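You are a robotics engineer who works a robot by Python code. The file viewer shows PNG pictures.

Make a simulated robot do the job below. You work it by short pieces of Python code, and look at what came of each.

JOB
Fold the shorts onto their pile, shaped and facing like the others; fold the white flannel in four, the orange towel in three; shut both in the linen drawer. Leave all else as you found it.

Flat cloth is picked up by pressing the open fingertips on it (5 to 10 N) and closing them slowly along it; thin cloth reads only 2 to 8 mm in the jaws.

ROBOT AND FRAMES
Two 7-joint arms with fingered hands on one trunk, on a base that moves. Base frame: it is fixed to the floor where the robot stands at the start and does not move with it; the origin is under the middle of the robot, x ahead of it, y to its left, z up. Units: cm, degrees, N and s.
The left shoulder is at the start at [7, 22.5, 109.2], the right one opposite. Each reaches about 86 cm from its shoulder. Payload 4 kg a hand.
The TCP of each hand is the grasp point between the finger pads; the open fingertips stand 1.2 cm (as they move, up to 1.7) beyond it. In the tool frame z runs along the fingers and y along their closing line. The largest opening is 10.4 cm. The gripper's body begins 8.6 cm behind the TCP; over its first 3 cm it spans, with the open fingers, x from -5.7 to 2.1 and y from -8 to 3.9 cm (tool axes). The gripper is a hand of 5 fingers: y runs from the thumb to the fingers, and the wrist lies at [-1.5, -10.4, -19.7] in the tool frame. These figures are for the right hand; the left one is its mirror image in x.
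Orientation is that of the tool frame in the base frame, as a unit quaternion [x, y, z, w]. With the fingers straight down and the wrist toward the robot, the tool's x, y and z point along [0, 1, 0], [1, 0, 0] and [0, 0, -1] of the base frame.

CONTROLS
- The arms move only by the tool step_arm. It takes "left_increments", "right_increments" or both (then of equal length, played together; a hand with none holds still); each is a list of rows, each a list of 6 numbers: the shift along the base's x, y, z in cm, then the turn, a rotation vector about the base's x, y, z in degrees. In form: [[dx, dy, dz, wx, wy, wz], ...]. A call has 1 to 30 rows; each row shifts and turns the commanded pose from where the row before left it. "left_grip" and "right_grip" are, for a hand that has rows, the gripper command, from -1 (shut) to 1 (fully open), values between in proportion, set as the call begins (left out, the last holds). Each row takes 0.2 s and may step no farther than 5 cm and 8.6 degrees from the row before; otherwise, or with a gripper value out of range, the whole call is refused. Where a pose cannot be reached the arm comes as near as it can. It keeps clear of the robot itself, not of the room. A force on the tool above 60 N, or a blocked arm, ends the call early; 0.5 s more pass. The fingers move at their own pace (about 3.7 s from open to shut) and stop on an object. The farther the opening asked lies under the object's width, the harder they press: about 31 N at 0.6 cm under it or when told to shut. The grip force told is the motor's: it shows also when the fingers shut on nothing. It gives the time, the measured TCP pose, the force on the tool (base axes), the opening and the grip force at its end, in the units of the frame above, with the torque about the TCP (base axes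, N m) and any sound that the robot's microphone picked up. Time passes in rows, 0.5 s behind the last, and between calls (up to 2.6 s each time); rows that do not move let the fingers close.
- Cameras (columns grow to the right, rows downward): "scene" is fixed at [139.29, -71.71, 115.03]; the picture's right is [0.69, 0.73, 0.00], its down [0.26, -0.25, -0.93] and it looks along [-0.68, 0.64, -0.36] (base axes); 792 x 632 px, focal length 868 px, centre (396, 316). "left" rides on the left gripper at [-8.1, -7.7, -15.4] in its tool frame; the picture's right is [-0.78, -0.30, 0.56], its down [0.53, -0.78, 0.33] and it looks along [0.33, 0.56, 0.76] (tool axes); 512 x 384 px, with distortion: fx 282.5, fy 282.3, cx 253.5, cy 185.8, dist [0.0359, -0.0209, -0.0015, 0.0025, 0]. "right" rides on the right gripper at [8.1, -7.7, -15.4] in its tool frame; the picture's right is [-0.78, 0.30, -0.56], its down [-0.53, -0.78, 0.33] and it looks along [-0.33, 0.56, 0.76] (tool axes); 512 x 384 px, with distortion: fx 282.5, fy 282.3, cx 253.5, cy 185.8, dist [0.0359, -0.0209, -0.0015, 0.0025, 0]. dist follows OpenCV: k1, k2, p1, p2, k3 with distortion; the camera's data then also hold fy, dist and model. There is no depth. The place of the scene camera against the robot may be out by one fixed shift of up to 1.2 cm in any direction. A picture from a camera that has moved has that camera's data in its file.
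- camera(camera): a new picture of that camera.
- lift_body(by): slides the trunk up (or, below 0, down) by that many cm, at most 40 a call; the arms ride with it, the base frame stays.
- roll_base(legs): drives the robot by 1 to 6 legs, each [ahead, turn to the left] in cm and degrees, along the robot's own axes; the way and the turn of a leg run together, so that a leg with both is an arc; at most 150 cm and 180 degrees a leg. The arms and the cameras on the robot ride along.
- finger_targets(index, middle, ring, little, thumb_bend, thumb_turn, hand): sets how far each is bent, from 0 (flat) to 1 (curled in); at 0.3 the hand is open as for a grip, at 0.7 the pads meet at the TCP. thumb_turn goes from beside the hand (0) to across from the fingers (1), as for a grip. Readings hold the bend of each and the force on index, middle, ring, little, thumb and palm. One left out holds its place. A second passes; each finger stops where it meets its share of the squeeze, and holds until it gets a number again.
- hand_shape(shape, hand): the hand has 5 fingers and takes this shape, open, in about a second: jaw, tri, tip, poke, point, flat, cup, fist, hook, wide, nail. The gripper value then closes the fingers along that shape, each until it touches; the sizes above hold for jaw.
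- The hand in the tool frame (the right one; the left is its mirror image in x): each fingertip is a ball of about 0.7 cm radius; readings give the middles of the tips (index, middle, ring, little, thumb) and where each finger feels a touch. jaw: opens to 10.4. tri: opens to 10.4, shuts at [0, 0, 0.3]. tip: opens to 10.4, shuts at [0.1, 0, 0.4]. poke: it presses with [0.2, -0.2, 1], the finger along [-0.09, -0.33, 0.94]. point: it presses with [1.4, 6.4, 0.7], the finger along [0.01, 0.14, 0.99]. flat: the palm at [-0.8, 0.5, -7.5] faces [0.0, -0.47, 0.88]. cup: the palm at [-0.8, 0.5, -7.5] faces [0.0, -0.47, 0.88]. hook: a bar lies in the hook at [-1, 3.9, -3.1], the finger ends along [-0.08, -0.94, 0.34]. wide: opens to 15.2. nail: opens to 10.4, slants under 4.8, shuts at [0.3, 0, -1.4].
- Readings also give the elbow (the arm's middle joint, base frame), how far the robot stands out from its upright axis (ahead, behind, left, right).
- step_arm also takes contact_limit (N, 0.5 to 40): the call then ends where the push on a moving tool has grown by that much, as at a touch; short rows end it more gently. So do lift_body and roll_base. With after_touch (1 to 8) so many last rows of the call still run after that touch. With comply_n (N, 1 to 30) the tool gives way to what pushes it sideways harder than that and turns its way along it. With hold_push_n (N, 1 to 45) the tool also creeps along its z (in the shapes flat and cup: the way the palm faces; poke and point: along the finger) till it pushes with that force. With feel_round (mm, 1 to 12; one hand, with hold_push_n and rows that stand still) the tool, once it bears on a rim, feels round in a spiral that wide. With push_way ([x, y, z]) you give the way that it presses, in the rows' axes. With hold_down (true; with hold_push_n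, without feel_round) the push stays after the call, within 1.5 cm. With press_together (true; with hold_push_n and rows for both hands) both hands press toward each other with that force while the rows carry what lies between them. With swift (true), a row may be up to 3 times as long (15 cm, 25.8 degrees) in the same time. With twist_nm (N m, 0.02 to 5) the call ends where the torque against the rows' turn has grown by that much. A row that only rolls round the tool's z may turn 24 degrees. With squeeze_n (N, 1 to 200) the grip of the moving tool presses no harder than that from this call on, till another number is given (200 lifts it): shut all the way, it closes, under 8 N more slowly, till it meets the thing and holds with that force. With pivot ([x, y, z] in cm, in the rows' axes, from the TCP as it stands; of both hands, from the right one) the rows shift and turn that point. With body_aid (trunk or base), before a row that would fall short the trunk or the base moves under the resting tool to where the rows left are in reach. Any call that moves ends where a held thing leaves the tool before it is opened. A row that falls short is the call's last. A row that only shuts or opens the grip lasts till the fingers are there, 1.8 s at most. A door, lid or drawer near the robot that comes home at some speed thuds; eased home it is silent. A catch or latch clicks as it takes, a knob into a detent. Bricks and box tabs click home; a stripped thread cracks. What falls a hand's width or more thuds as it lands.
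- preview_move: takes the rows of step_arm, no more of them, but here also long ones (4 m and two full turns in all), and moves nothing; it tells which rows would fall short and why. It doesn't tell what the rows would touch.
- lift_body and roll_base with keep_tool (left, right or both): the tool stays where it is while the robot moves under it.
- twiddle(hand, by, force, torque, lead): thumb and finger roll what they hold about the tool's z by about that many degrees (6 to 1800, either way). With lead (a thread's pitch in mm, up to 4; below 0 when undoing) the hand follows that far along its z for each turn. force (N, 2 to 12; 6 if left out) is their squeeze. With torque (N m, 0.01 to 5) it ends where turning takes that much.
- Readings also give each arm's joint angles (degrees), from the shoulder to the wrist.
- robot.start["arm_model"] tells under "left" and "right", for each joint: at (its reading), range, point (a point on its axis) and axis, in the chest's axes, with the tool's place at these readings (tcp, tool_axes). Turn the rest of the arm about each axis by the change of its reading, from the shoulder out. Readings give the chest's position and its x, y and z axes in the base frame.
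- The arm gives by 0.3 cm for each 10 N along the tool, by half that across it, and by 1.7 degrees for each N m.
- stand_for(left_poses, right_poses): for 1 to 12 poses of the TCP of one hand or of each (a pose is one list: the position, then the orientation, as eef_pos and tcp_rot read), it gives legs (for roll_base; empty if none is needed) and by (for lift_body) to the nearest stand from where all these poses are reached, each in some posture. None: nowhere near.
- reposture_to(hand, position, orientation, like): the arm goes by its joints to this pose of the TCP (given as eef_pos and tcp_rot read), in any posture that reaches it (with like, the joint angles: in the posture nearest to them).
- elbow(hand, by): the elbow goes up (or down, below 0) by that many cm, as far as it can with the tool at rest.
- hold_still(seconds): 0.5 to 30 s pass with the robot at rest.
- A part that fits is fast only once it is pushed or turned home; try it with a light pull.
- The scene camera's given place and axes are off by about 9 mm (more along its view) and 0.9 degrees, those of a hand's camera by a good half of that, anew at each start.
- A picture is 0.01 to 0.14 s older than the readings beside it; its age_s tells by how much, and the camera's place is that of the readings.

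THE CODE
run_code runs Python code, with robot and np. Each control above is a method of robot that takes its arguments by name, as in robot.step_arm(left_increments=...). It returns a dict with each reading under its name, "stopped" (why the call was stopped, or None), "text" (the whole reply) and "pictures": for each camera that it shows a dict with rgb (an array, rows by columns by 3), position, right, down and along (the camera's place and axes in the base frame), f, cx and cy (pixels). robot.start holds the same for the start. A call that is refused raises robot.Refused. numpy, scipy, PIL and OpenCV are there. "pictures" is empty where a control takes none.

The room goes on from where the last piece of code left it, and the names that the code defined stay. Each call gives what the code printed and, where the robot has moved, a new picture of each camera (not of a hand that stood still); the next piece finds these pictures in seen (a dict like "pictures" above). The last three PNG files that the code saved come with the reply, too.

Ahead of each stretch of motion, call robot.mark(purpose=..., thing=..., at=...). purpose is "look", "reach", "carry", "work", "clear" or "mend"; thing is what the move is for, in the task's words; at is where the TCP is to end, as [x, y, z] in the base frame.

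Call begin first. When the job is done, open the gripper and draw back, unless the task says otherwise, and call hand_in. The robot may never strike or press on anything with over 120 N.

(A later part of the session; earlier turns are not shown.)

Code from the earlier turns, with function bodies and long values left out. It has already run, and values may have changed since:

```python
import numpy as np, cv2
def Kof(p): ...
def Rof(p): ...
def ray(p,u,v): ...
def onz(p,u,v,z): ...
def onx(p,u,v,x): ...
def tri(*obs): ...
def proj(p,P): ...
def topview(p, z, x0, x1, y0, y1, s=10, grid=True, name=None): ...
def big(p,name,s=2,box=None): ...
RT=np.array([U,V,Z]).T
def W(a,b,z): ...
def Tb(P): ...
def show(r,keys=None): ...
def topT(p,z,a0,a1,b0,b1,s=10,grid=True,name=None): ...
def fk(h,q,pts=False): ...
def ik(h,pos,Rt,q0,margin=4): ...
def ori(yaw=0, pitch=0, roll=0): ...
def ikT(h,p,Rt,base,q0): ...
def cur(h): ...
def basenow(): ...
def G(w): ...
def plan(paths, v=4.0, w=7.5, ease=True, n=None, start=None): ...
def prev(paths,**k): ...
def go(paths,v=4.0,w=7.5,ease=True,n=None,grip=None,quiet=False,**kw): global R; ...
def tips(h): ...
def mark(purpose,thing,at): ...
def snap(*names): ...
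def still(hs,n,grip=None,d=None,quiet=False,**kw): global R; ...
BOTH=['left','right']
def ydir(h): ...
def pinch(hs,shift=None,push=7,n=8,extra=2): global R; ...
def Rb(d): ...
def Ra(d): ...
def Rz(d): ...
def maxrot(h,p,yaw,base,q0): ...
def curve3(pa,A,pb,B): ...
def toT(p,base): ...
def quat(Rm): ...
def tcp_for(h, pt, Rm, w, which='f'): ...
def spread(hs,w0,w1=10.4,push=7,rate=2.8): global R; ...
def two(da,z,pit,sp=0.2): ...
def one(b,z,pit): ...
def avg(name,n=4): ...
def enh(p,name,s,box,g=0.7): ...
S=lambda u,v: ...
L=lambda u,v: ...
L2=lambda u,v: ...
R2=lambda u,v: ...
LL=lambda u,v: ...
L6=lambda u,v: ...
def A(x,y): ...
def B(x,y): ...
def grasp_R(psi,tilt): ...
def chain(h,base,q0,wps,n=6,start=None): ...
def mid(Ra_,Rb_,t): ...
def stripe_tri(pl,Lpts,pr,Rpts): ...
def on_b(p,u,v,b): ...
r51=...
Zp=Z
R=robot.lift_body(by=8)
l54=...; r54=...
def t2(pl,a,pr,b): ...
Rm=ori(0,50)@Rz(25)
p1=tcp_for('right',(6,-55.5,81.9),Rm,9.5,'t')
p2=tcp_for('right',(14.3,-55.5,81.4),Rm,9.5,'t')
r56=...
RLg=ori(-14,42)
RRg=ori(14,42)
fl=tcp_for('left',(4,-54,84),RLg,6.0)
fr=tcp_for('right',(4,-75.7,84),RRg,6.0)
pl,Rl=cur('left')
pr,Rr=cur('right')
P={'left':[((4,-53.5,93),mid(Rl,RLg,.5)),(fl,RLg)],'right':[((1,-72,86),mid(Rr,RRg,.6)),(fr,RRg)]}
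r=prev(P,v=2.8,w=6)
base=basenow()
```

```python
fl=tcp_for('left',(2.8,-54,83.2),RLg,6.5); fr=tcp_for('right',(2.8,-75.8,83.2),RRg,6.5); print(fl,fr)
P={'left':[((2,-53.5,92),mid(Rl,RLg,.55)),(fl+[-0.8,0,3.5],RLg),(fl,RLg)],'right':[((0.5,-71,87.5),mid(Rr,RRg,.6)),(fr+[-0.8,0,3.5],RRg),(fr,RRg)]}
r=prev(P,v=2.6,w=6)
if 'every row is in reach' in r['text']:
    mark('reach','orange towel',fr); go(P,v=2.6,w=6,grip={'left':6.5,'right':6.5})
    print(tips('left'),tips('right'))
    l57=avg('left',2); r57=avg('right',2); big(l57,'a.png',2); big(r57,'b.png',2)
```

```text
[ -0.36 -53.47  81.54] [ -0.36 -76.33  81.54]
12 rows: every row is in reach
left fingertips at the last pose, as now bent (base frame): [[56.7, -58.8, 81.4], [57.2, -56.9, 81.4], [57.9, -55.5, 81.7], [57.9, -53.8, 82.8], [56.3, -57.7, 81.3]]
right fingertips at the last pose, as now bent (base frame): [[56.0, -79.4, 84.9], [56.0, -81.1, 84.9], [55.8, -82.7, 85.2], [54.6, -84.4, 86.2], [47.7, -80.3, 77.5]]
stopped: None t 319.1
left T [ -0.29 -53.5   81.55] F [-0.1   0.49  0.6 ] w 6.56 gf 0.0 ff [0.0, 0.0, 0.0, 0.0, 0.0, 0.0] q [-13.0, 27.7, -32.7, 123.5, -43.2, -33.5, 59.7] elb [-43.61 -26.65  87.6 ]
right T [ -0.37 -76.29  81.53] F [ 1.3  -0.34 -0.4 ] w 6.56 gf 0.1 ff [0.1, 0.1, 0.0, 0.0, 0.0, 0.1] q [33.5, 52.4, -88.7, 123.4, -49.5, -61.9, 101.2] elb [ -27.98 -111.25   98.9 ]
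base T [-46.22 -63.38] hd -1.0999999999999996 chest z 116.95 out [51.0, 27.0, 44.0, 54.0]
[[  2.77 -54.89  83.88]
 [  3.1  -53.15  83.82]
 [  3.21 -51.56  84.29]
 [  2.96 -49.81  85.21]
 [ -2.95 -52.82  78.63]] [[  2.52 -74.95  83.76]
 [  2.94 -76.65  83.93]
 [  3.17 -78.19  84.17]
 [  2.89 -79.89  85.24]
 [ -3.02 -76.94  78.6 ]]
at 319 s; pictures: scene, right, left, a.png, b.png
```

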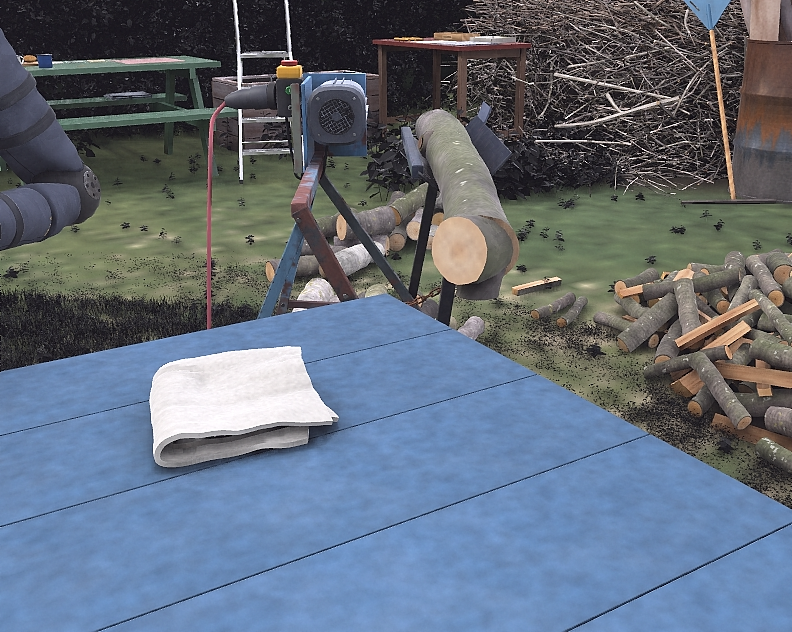

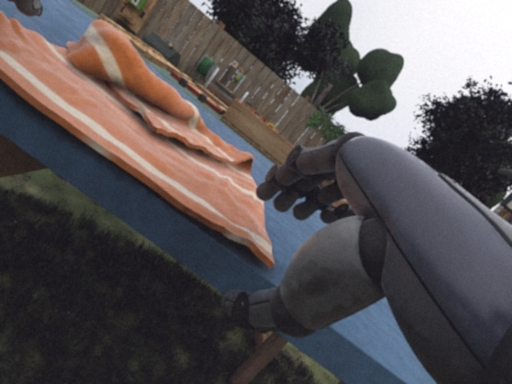

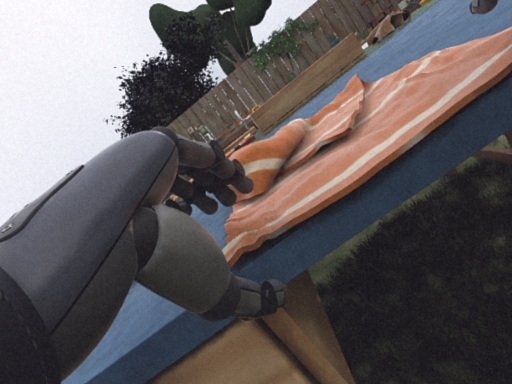

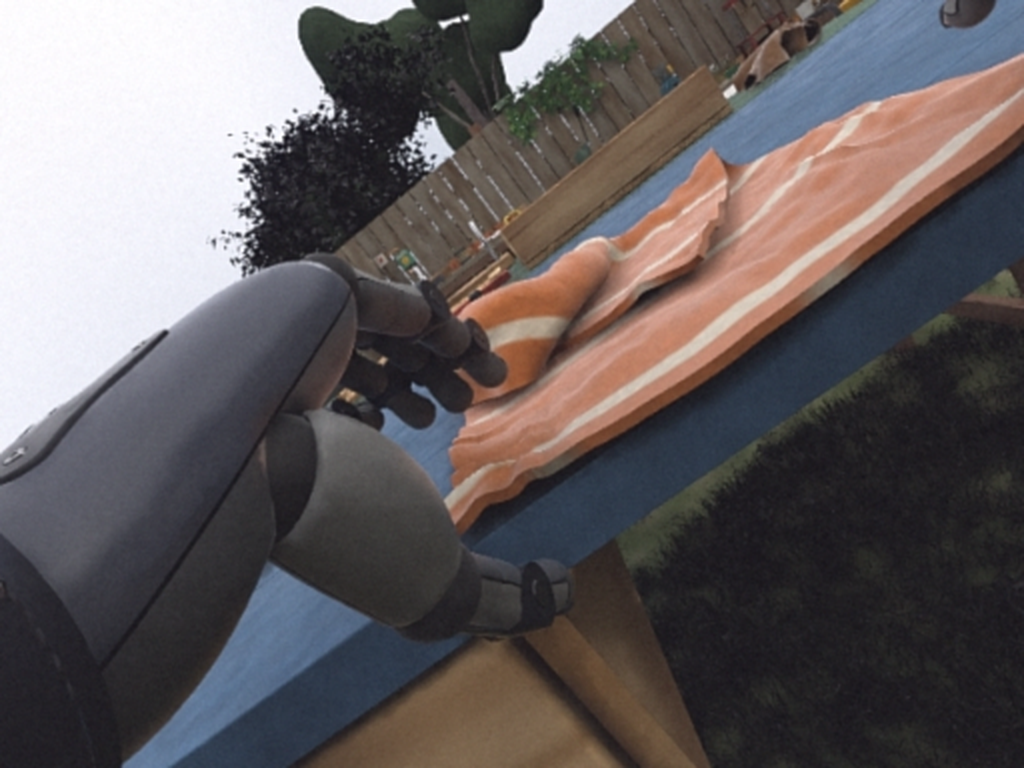

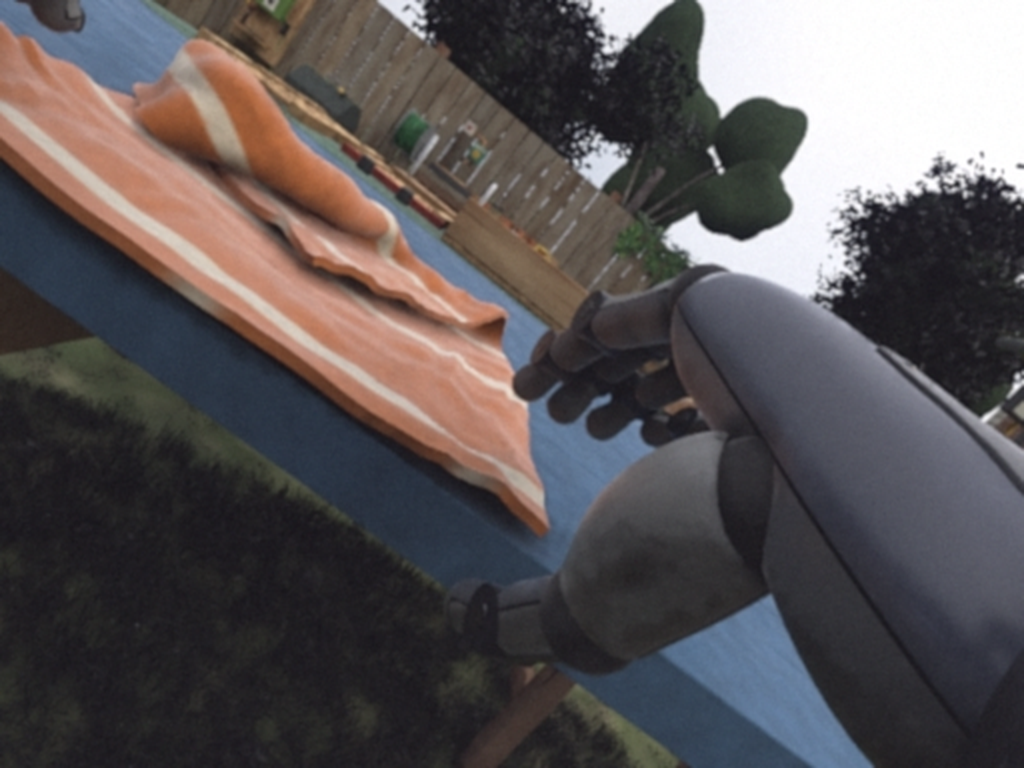

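```python
def on_a(p,u,v,a):
    o,r=ray(p,u,v); o=Tb(o); r=r@RT; return o+r*(a-o[0])/r[0]
for a_ in (-1,0):
    print(a_,'top',[on_a(l57,u/2,v/2,a_).round(1) for u,v in [(178,767),(370,625)]],[on_a(r57,u/2,v/2,a_).round(1) for u,v in [(540,563),(868,767)]])
    print(a_,'bot',[on_a(l57,u/2,v/2,a_).round(1) for u,v in [(295,767),(620,535),(1020,260)]],[on_a(r57,u/2,v/2,a_).round(1) for u,v in [(0,268),(440,582),(690,767)]])
print('bright',t2(l57,(828,279),r57,(195,295)))
print('Rcorner',t2(r57,(547,530),r56,(780,672)), 'R stripe',t2(r57,(543,495),r56,(735,638)))
print('bright R',t2(r57,(465,472),r54,(640,756)))
print('bright L',t2(l57,(530,475),r54,(50,505)))
print('L stripe',[Zp(l57,447,503,z) for z in (80.5,80.9)])
```

```text
-1 top [array([ -1. , -38.1,  80.5]), array([ -1. , -46.8,  80.6])] [array([ -1. , -78.8,  80.1]), array([ -1. , -92.4,  81.1])]
-1 bot [array([ -1. , -41.1,  77.9]), array([ -1. , -55.3,  78. ]), array([ -1. , -69.6,  77.9])] [array([ -1. , -60.1,  77.5]), array([ -1. , -76.7,  77.4]), array([ -1. , -87.8,  77.2])]
0 top [array([  0. , -36.9,  80.1]), array([  0. , -46.2,  80.1])] [array([  0. , -79.2,  79.6]), array([  0. , -93.6,  80.7])]
0 bot [array([  0. , -40.2,  77.3]), array([  0. , -55.1,  77.4]), array([  0. , -70.3,  77.3])] [array([  0. , -59.4,  76.9]), array([  0. , -76.9,  76.8]), array([  0. , -88.7,  76.6])]
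bright (array([ -0.57, -65.06,  80.55]), 0.22)
Rcorner (array([ -0.82, -78.24,  80.87]), 0.18) R stripe (array([  1.31, -77.98,  80.9 ]), 0.31)
bright R (array([ -1.28, -74.92,  81.21]), 0.04)
bright L (array([ -2.77, -54.96,  82.23]), 0.39)
L stripe [array([  4.6, -49.6,  80.5]), array([  3.4, -50. ,  80.9])]
at 319 s; pictures: none, as the robot has not moved
```

```python
pl,Rl=cur('left'); pr,Rr=cur('right')
mark('work','orange towel',pr+[-2.6,0,-2.8])
go({'left':[(pl+[0.9,0.6,-2.4],None)],'right':[(pr+[0.9,0,-2.4],None)]},v=1.0,quiet=True)
still(BOTH,3,hold_push_n=4.5,push_way=[0,0,-1])
still(BOTH,6,d={'left':(-3.5,0,0),'right':(-3.5,0,0)},hold_push_n=4.5,push_way=[0,0,-1])
print(tips('left'),tips('right'))
l58=avg('left',2); r58=avg('right',2); big(l58,'a.png',2); big(r58,'b.png',2)
```

```text
stopped: None t 321.6
left T [  0.64 -52.88  78.66] F [0.1  0.02 2.  ] w 6.6 gf 0.0 ff [0.0, 0.0, 0.0, 0.0, 0.0, 0.1] q [-13.9, 25.3, -30.1, 117.4, -47.3, -27.4, 63.1] elb [-44.19 -27.79  87.2 ]
right T [  0.53 -76.28  78.61] F [0.47 0.2  1.3 ] w 6.6 gf 0.0 ff [0.0, 0.0, 0.0, 0.1, 0.0, 0.0] q [31.7, 50.0, -88.4, 117.0, -53.1, -59.7, 105.2] elb [ -27.97 -110.33   97.7 ]
base T [-46.22 -63.38] hd -1.0999999999999996 chest z 116.96 out [52.0, 27.0, 43.0, 53.0]
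stopped: None t 323.3
left T [ -2.84 -52.9   78.53] F [2.13 0.56 6.3 ] w 6.53 gf 0.0 ff [0.0, 0.0, 0.0, 0.0, 0.0, 0.0] q [-21.7, 23.4, -27.6, 120.6, -54.1, -24.3, 65.1] elb [-48.3  -28.67  87.8 ]
right T [ -2.87 -76.22  78.49] F [2.26 1.4  6.9 ] w 6.6 gf 0.0 ff [0.1, 0.0, 0.0, 0.0, 0.1, 0.0] q [27.6, 51.3, -89.4, 120.3, -57.7, -62.9, 105.1] elb [ -29.71 -110.8    97.3 ]
base T [-46.21 -63.38] hd -1.0999999999999996 chest z 116.96 out [48.0, 27.0, 42.0, 53.0]
[[  0.19 -54.29  80.89]
 [  0.52 -52.57  80.85]
 [  0.63 -50.96  81.31]
 [  0.37 -49.21  82.22]
 [ -5.47 -52.22  75.59]] [[  0.09 -74.88  80.95]
 [  0.42 -76.59  80.92]
 [  0.65 -78.13  81.15]
 [  0.35 -79.83  82.22]
 [ -5.49 -76.86  75.53]]
at 323 s; pictures: scene, right, left, a.png, b.png
```

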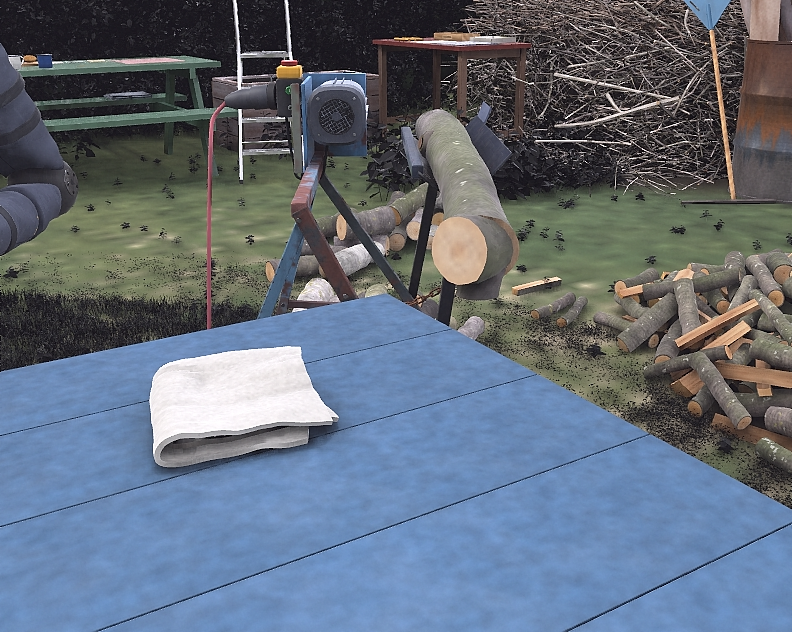

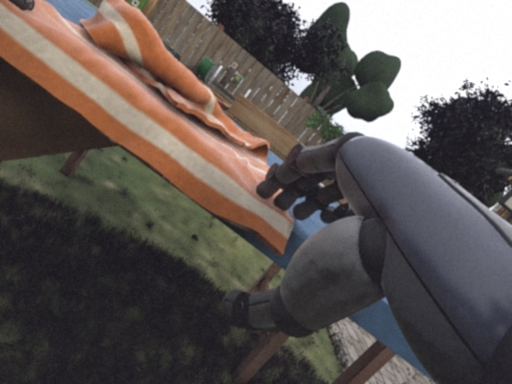

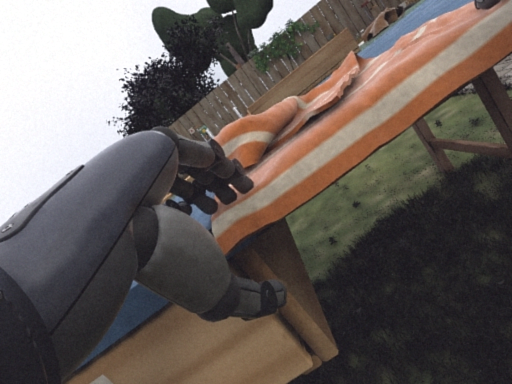

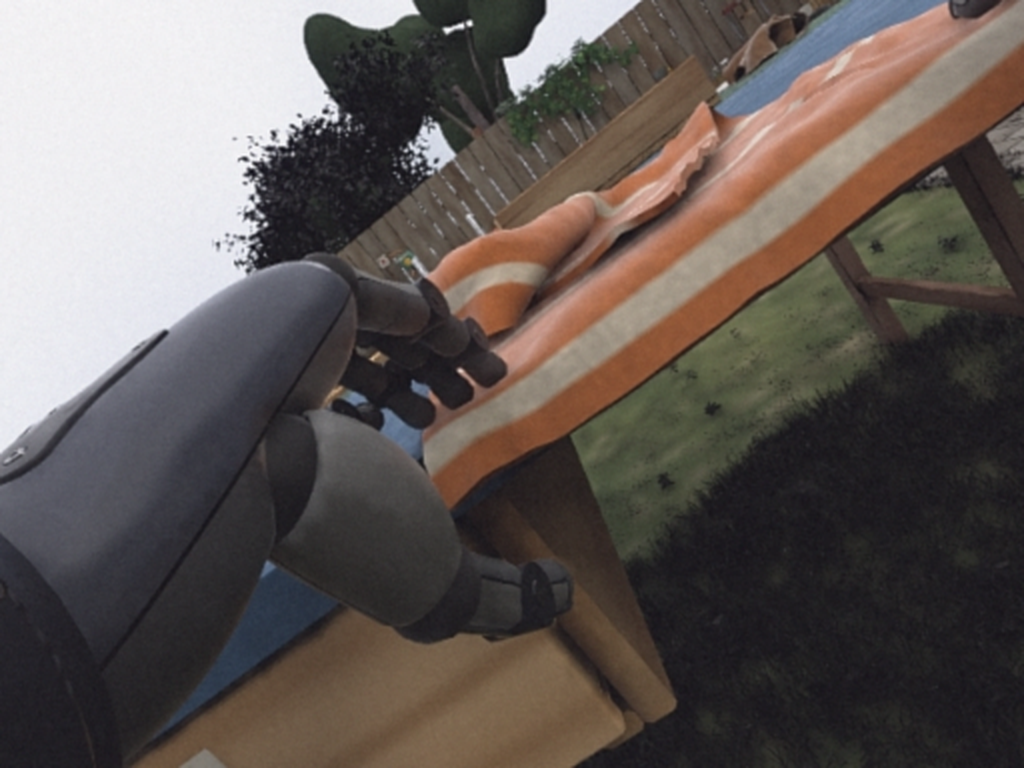

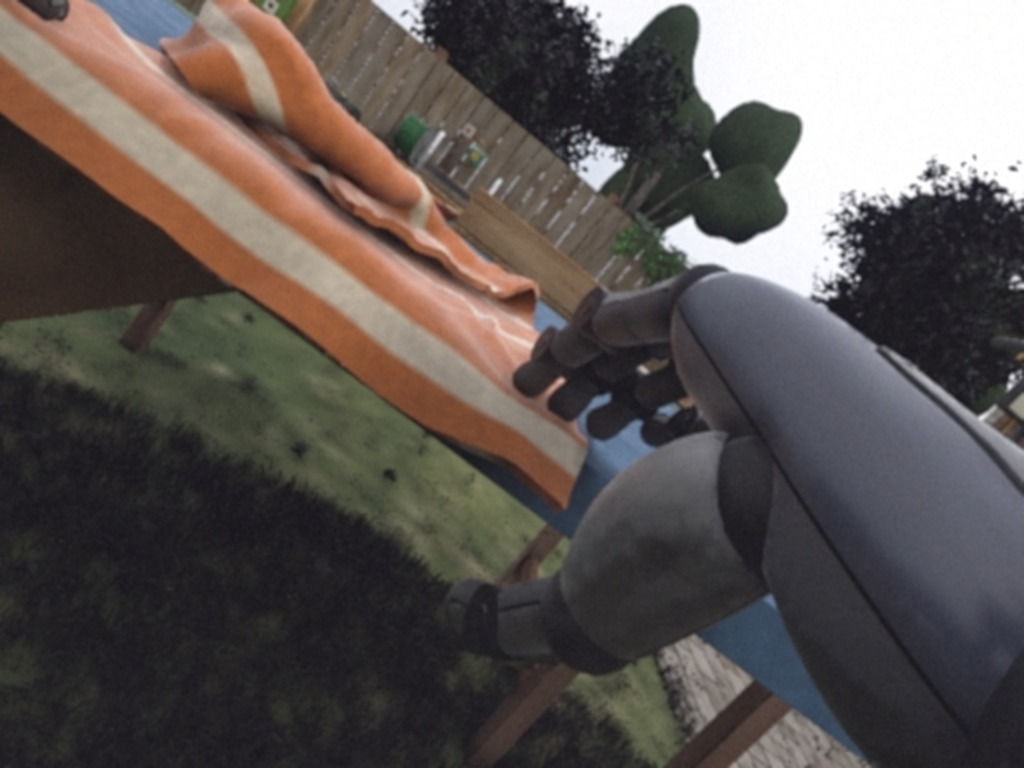

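```python
print('R corner',on_b(r58,563/2,508/2,-78.3),'R edge',on_b(r58,505/2,462/2,-75.8),'stripe',on_b(r58,580/2,462/2,-78.2))
print('L corner',on_b(l58,450/2,512/2,-50.7),'stripe',on_b(l58,427/2,462/2,-50.7))
stripe_tri(l58,[(700,338),(750,300),(830,245)],r58,[(505,462),(430,425),(330,352),(230,285),(150,218),(0,112)])
```

```text
R corner [ -2.93 -78.3   78.8 ] R edge [ -2.98 -75.8   78.89] stripe [ -1.43 -78.2   80.04]
L corner [ -3.15 -50.7   78.93] stripe [ -1.61 -50.7   80.38]
(700, 338) [438. 429.] [ 97.9  -80.77  42.98] [0.01, 0.01]
(750, 300) [447. 434.] [ 50.04 -78.65  60.06] [0.01, 0.01]
(830, 245) [442. 431.] [ 18.92 -75.31  70.8 ] [0.0, 0.0]
at 323 s; pictures: none, as the robot has not moved
```

```python
pl,Rl=cur('left'); pr,Rr=cur('right')
mark('reach','orange towel',(-1.5,-76.0,81.3))
go({'left':[((-2.5,-52.9,79.3),None),((0.2,-52.9,79.6),None)],'right':[((-2.5,-76.1,79.3),None),((0.2,-76.0,79.6),None)]},v=1.0,ease=False,quiet=True)
pl,Rl=cur('left'); pr,Rr=cur('right')
dl=np.array([-1.5,-53.0,81.3])-pl; dr=np.array([-1.5,-75.9,81.3])-pr
R=robot.step_arm(left_increments=[np.r_[RT@dl/10,0,0,0].tolist()]*10+[[0]*6]*3,right_increments=[np.r_[RT@dr/10,0,0,0].tolist()]*10+[[0]*6]*3,left_grip=-1,right_grip=-1); show(R)
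l59,r59=snap('left','right'); big(l59,'a.png',2); big(r59,'b.png',2); print(R['left_fingertips'],R['right_fingertips'])
```

```text
stopped: None t 328.4
left T [ -1.5  -52.98  81.27] F [-0.39 -0.08  0.  ] w 0.0 gf 31.2 ff [0.0, 0.1, 0.0, 0.0, 0.0, 0.0] q [-16.9, 26.8, -30.3, 124.4, -44.9, -30.9, 59.4] elb [-45.59 -26.97  87.8 ]
right T [ -1.48 -75.95  81.24] F [1.72 0.57 1.1 ] w 0.0 gf 31.1 ff [0.0, 0.0, 0.0, 0.0, 0.0, 0.0] q [30.9, 52.1, -87.9, 124.0, -51.3, -62.7, 100.6] elb [ -28.73 -111.1    98.2 ]
base T [-46.22 -63.39] hd -1.0999999999999996 chest z 116.95 out [47.0, 27.0, 44.0, 54.0]
[[-0.42, 0.34, 0.43], [0.88, 0.32, 0.49], [2.75, -0.05, 0.1], [4.13, 0.19, -1.21], [0.01, -0.92, 0.37]] [[0.59, 0.51, 0.46], [-1.23, 0.31, 0.57], [-2.66, -0.11, -0.02], [-4.27, 0.21, -1.18], [-0.1, -0.96, 0.5]]
at 328 s; pictures: scene, right, left, a.png, b.png
```

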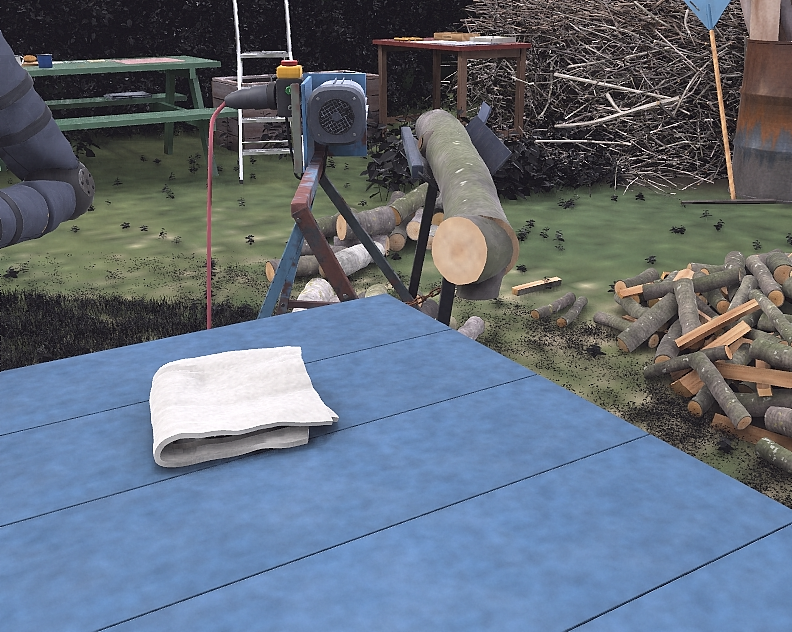

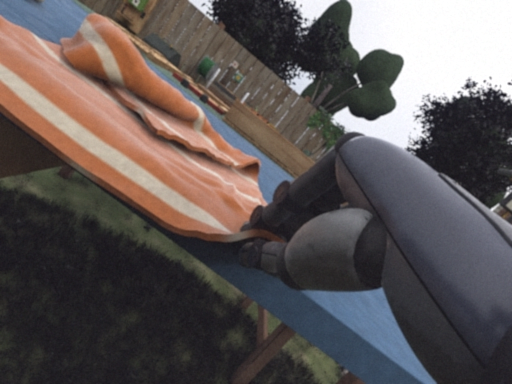

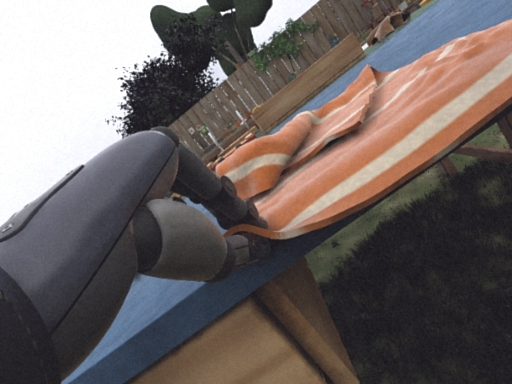

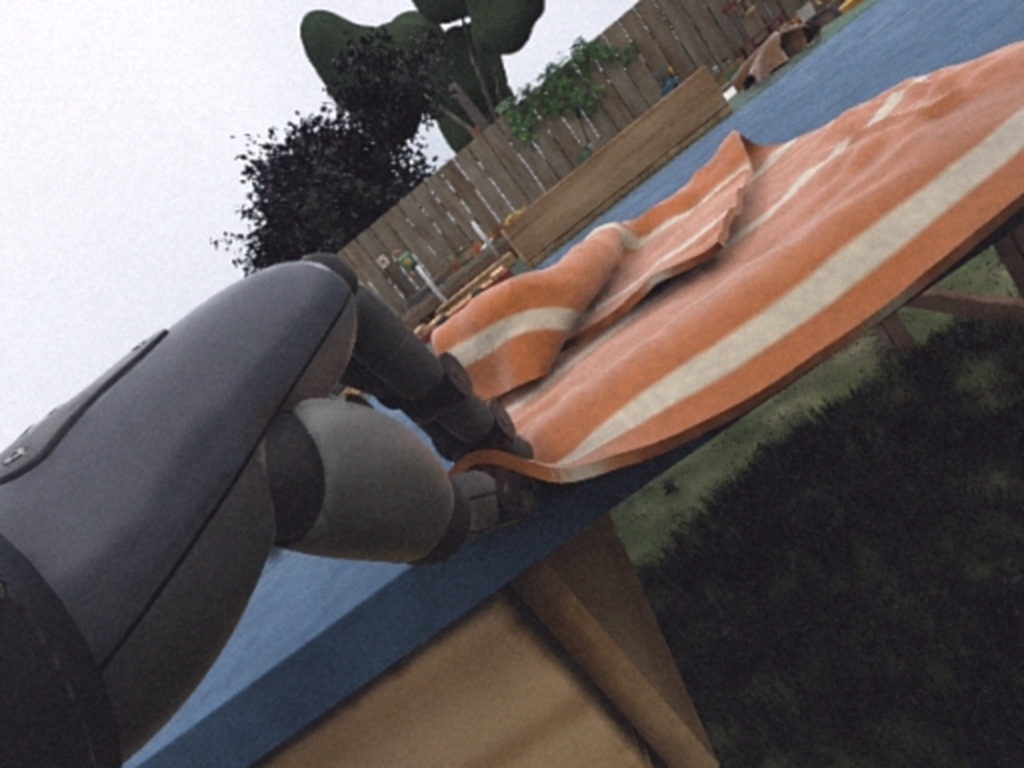

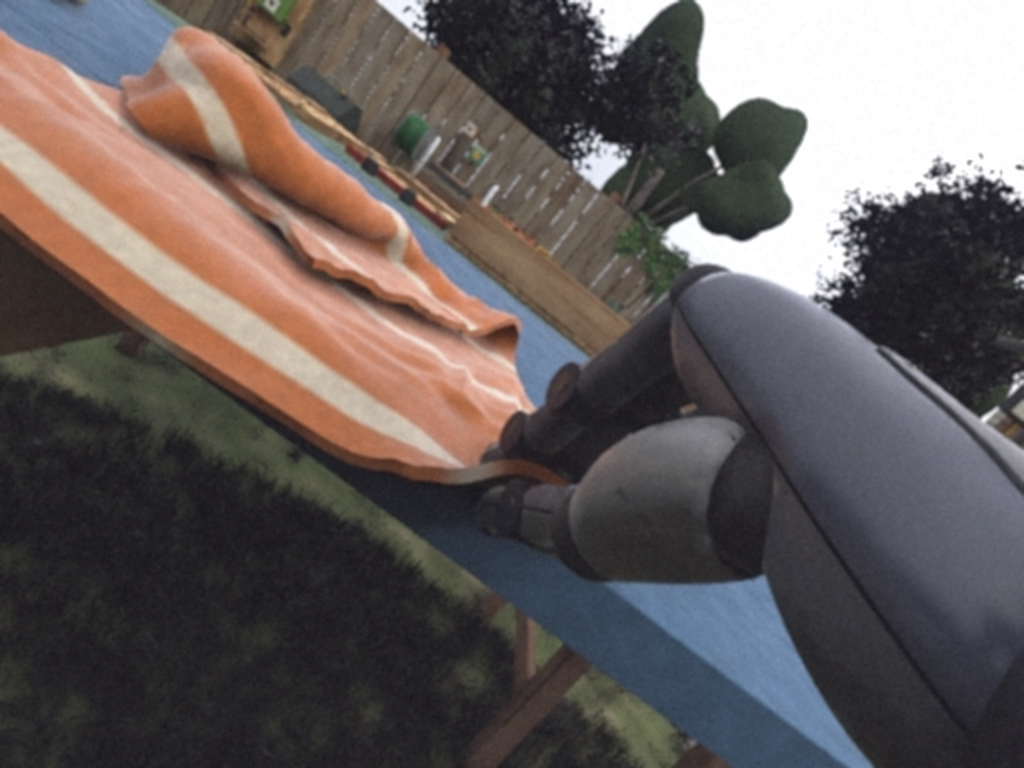

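```python
bl,br=-53.2,-75.7
def sym(a,z,pit,yaw=14): return ((a,bl,z),ori(-yaw,pit)),((a,br,z),ori(yaw,pit))
def mk(L):
    w=[sym(*x) for x in L]; return {'left':[x[0] for x in w],'right':[x[1] for x in w]}
P=mk([(0,90,36),(2,108,22),(0,123,18),(-8,127,18),(-9,123,15),(-5,117,12)])
r=prev(P,v=3.2)
base=basenow()
chain('left',base,R['left_joint angles'],P['left']); chain('right',base,R['right_joint angles'],P['right']);
```

```text
22 rows: every row is in reach
left fingertips at the last pose, as now bent (base frame): [[51.9, -57.3, 116.7], [52.5, -55.9, 116.5], [53.0, -54.1, 116.9], [53.6, -52.7, 118.2], [51.1, -56.2, 116.4]]
right fingertips at the last pose, as now bent (base frame): [[47.7, -77.8, 116.7], [47.5, -79.8, 116.5], [47.1, -81.3, 117.0], [47.2, -82.9, 118.3], [46.6, -78.6, 116.5]]
left [  0.  -53.2  90. ] [ -0.  33. -35. 138. -18. -57.  44.] err 0.0 jump 5 elb [-37. -24.  89.]
left [  2.  -53.2 108. ] [  45.   19.  -26.  139.   22. -111.   33.] err 2.0 jump 23 elb [-15. -31.  96.]
left [  0.  -53.2 123. ] [  91.   34.  -42.  126.   63. -111.   59.] err 0.0 jump 11 elb [-10. -24. 119.]
left [ -8.  -53.2 127. ] [ 111.   38.  -47.  130.   83. -111.   73.] err 0.0 jump 3 elb [-14. -22. 128.]
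left [ -9.  -53.2 123. ] [ 107.   39.  -48.  135.   84. -111.   77.] err 0.0 jump 1 elb [-14. -22. 126.]
left [ -5.  -53.2 117. ] [  97.   42.  -54.  136.   74. -104.   73.] err 0.0 jump 2 elb [-13. -20. 121.]
right [  0.  -75.7  90. ] [ 44.  55. -83. 137. -23. -67.  85.] err 0.0 jump 5 elb [ -26. -112.  102.]
right [  2.  -75.7 108. ] [ 88.  53. -75. 139.  44. -80.  72.] err 1.7 jump 13 elb [ -19. -112.  117.]
right [  0.  -75.7 123. ] [108.  46. -62. 125.  74. -92.  63.] err 0.0 jump 6 elb [ -17. -109.  125.]
right [ -8.  -75.7 127. ] [ 117.   45.  -56.  130.   87. -101.   70.] err 0.0 jump 2 elb [ -19. -109.  129.]
right [ -9.  -75.7 123. ] [ 114.   47.  -57.  135.   87. -100.   74.] err 0.0 jump 1 elb [ -19. -109.  128.]
right [ -5.  -75.7 117. ] [105.  48. -64. 136.  77. -94.  71.] err 0.0 jump 2 elb [ -18. -110.  124.]
at 329 s; pictures: scene
```

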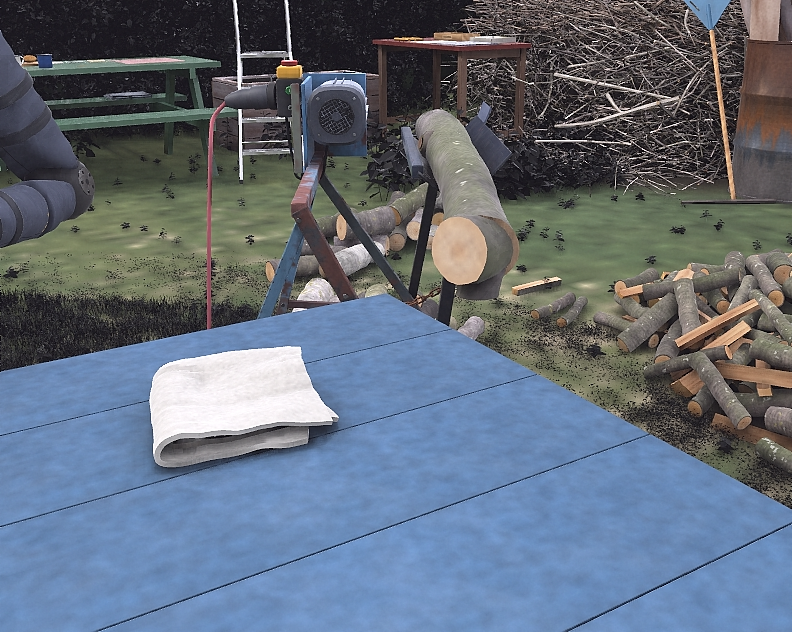

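```python
P=mk([(2,90,37),(8,106,27),(4,122,20),(-8,126.5,18)])
r=prev(P,v=3.0)
if 'every row is in reach' in r['text']:
    mark('work','orange towel',(-8,br,126.5)); go(P,v=3.0)
    l60,r60=snap('left','right'); big(l60,'a.png',2); big(r60,'b.png',2)
```

```text
21 rows: every row is in reach
left fingertips at the last pose, as now bent (base frame): [[49.0, -56.7, 126.2], [49.6, -55.3, 126.1], [50.1, -53.5, 126.4], [50.6, -52.0, 127.7], [48.3, -55.6, 125.8]]
right fingertips at the last pose, as now bent (base frame): [[44.8, -77.2, 126.2], [44.6, -79.1, 126.0], [44.2, -80.6, 126.5], [44.2, -82.3, 127.7], [43.8, -78.0, 126.0]]
stopped: None t 333.5
left T [ -8.01 -53.15 126.51] F [ 0.93 -1.03  0.5 ] w 0.0 gf 30.5 ff [0.0, 0.1, 0.0, 0.0, 0.1, 0.1] q [110.1, 38.4, -47.0, 130.7, 83.2, -111.0, 72.9] elb [-13.8  -22.15 127.4 ]
right T [ -7.97 -75.7  126.38] F [ 0.24 -0.15  0.6 ] w 0.0 gf 31.3 ff [0.0, 0.1, 0.0, 0.0, 0.0, 0.0] q [117.3, 45.9, -56.4, 130.8, 86.9, -100.0, 70.5] elb [ -18.97 -108.92  129.  ]
base T [-46.21 -63.38] hd -1.0999999999999996 chest z 116.88 out [42.0, 27.0, 50.0, 53.0]
at 334 s; pictures: scene, right, left, a.png, b.png
```

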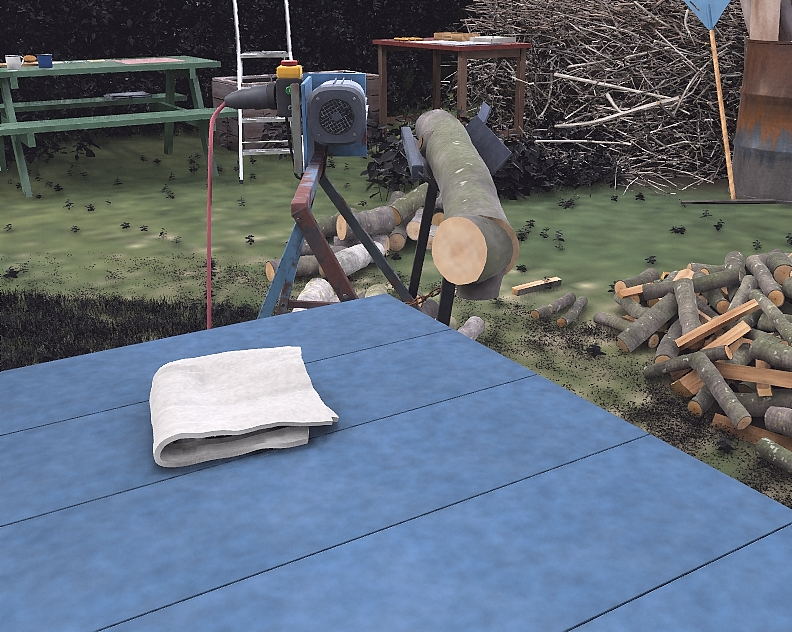

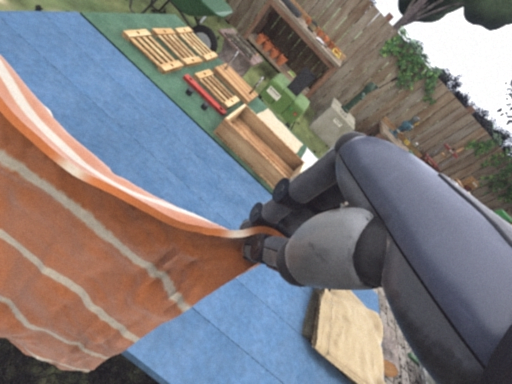

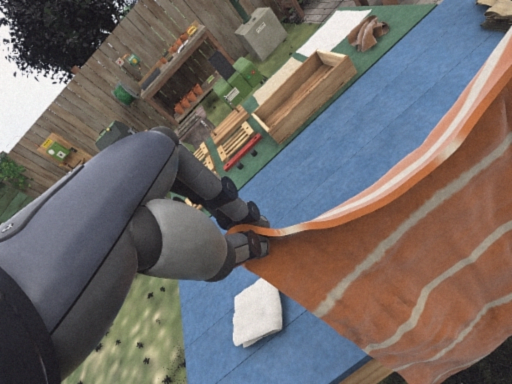

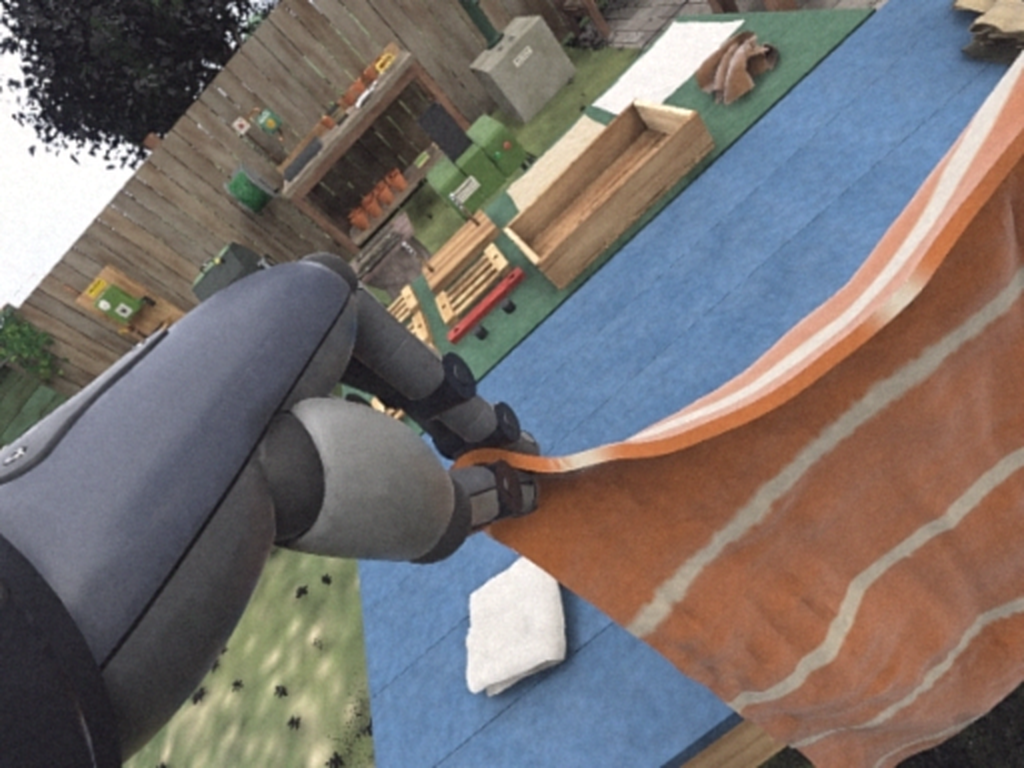

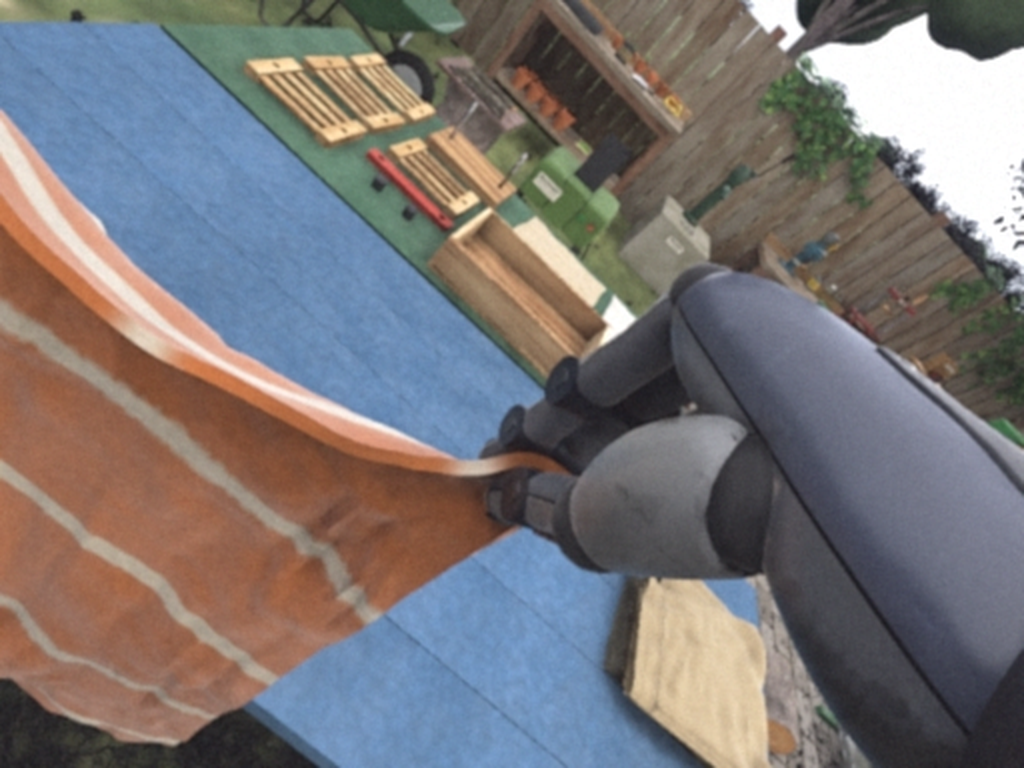

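```python
P=mk([(-8,121.5,15),(-5,116.5,12),(6,110,10),(19,102,8),(26.5,96,8),(31.8,91,8)])
r=prev(P,v=2.2)
if 'every row is in reach' in r['text']:
    mark('work','orange towel',(31.8,br,91)); go(P,v=2.2)
    l61,r61=snap('left','right'); big(l61,'a.png',2); big(r61,'b.png',2)
```

```text
27 rows: every row is in reach
left fingertips at the last pose, as now bent (base frame): [[87.9, -65.0, 90.6], [88.5, -63.6, 90.5], [89.0, -61.8, 90.8], [89.7, -60.4, 92.1], [87.1, -63.9, 90.4]]
right fingertips at the last pose, as now bent (base frame): [[83.8, -85.5, 90.8], [83.5, -87.3, 90.6], [83.1, -88.9, 91.2], [83.3, -90.5, 92.4], [82.7, -86.2, 90.7]]
stopped: None t 342.8
left T [ 31.78 -53.22  91.  ] F [-0.72 -0.46 -0.1 ] w 0.0 gf 30.7 ff [0.0, 0.0, 0.0, 0.0, 0.1, 0.0] q [77.5, 18.4, -78.7, 52.0, 57.4, -46.6, 27.2] elb [ -7.39 -33.06 110.5 ]
right T [ 31.8  -75.67  91.14] F [-0.8  -0.58  0.4 ] w 0.0 gf 31.2 ff [0.0, 0.1, 0.1, 0.0, 0.0, 0.0] q [78.3, 17.3, -80.1, 49.8, 60.7, -44.7, 23.9] elb [ -8.22 -94.57 110.9 ]
base T [-46.22 -63.39] hd -1.0999999999999996 chest z 117.02 out [82.0, 27.0, 38.0, 38.0]
at 343 s; pictures: scene, right, left, a.png, b.png
```

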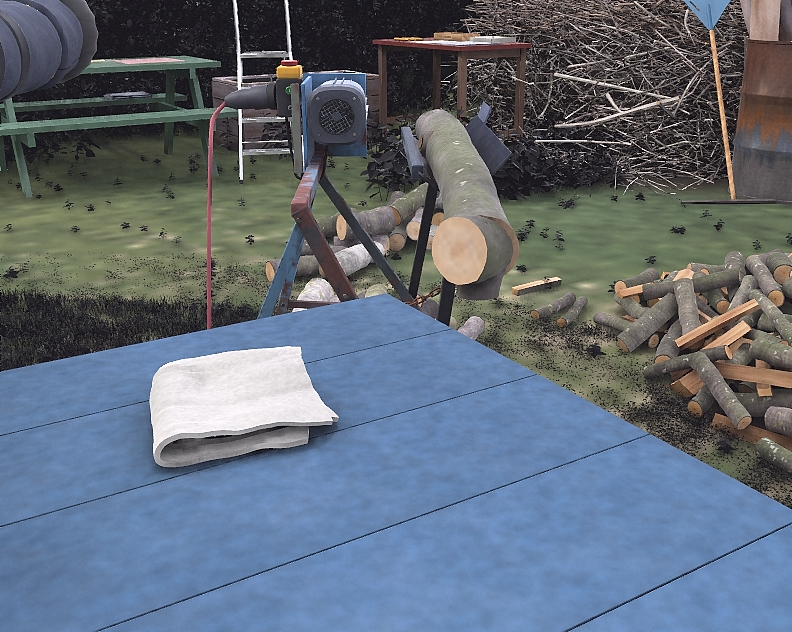

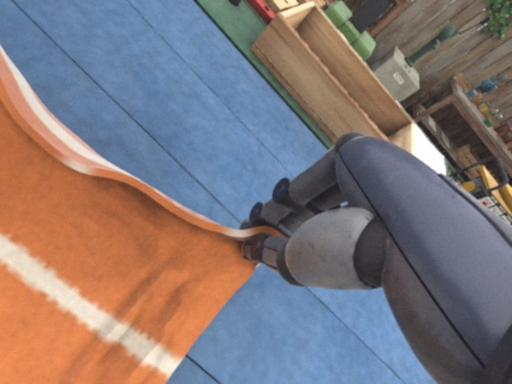

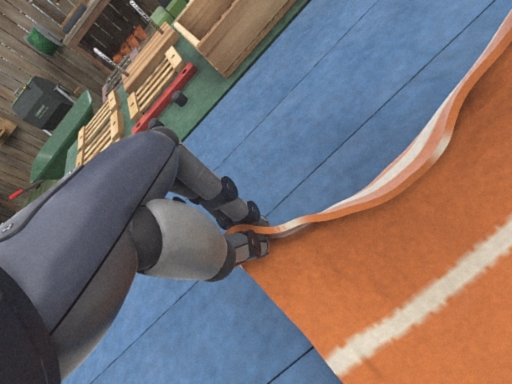

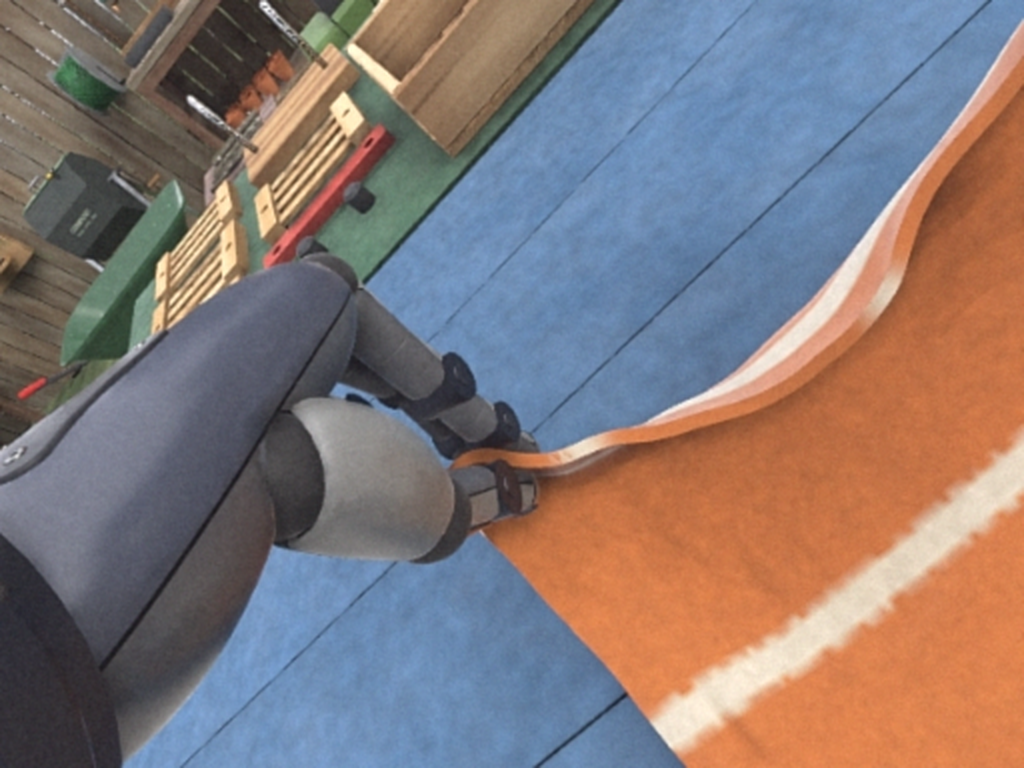

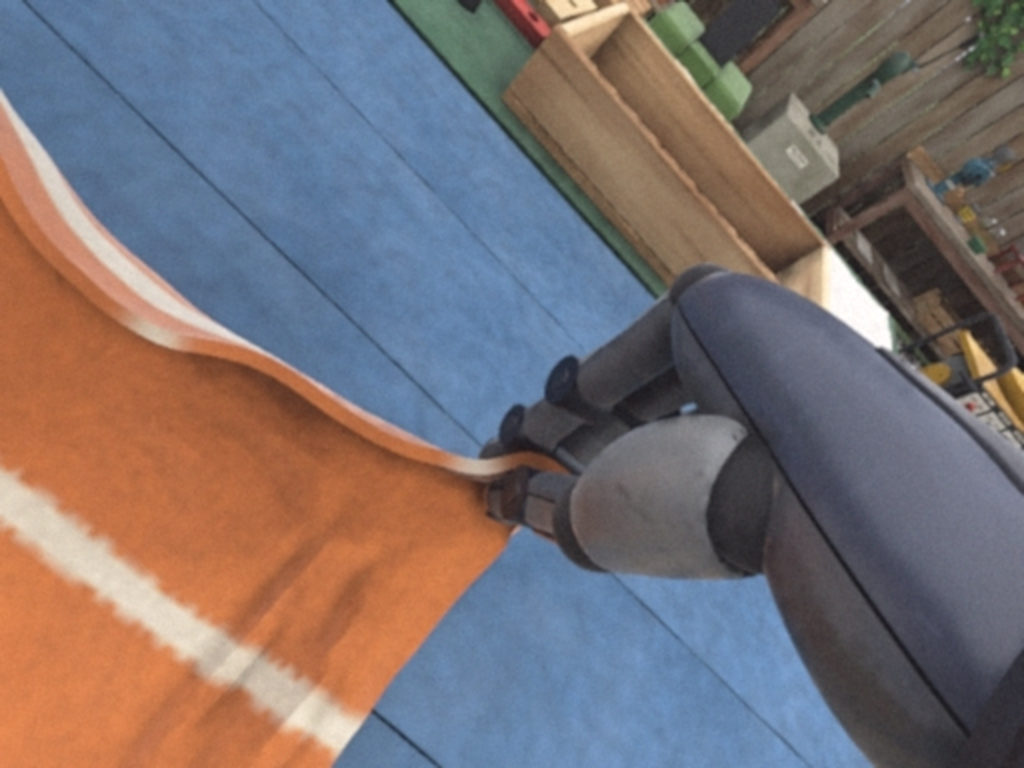

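```python
print([on_b(r61,352/2,738/2,b).round(1) for b in (-77.8,-78.2)],[on_b(l61,662/2,738/2,b).round(1) for b in (-50.7,-51.1)])
print('prev run',[on_b(r51,424/2,710/2,b).round(1) for b in (-77.6,)])
print('edge mid',t2(l61,(880,295),r61,(155,335)))
P=mk([(27,92.3,18),(21,89.8,31),(16.2,84.3,42)])
r=prev(P,v=1.8,w=6)
```

```text
[array([ 24.9, -77.8,  84.9]), array([ 25.1, -78.2,  83.8])] [array([ 25. , -50.7,  84.2]), array([ 24.8, -51.1,  85.3])]
prev run [array([ 29.8, -77.6,  84.7])]
edge mid (array([ 29.03, -64.94,  88.63]), 0.23)
12 rows: every row is in reach
left fingertips at the last pose, as now bent (base frame): [[72.8, -61.8, 84.2], [73.4, -60.5, 84.1], [73.8, -58.6, 84.2], [73.8, -56.9, 85.3], [72.3, -60.9, 83.4]]
right fingertips at the last pose, as now bent (base frame): [[68.6, -82.3, 84.4], [68.5, -84.1, 84.0], [67.9, -85.7, 84.3], [67.4, -87.3, 85.4], [67.8, -83.0, 83.8]]
at 344 s; pictures: scene
```

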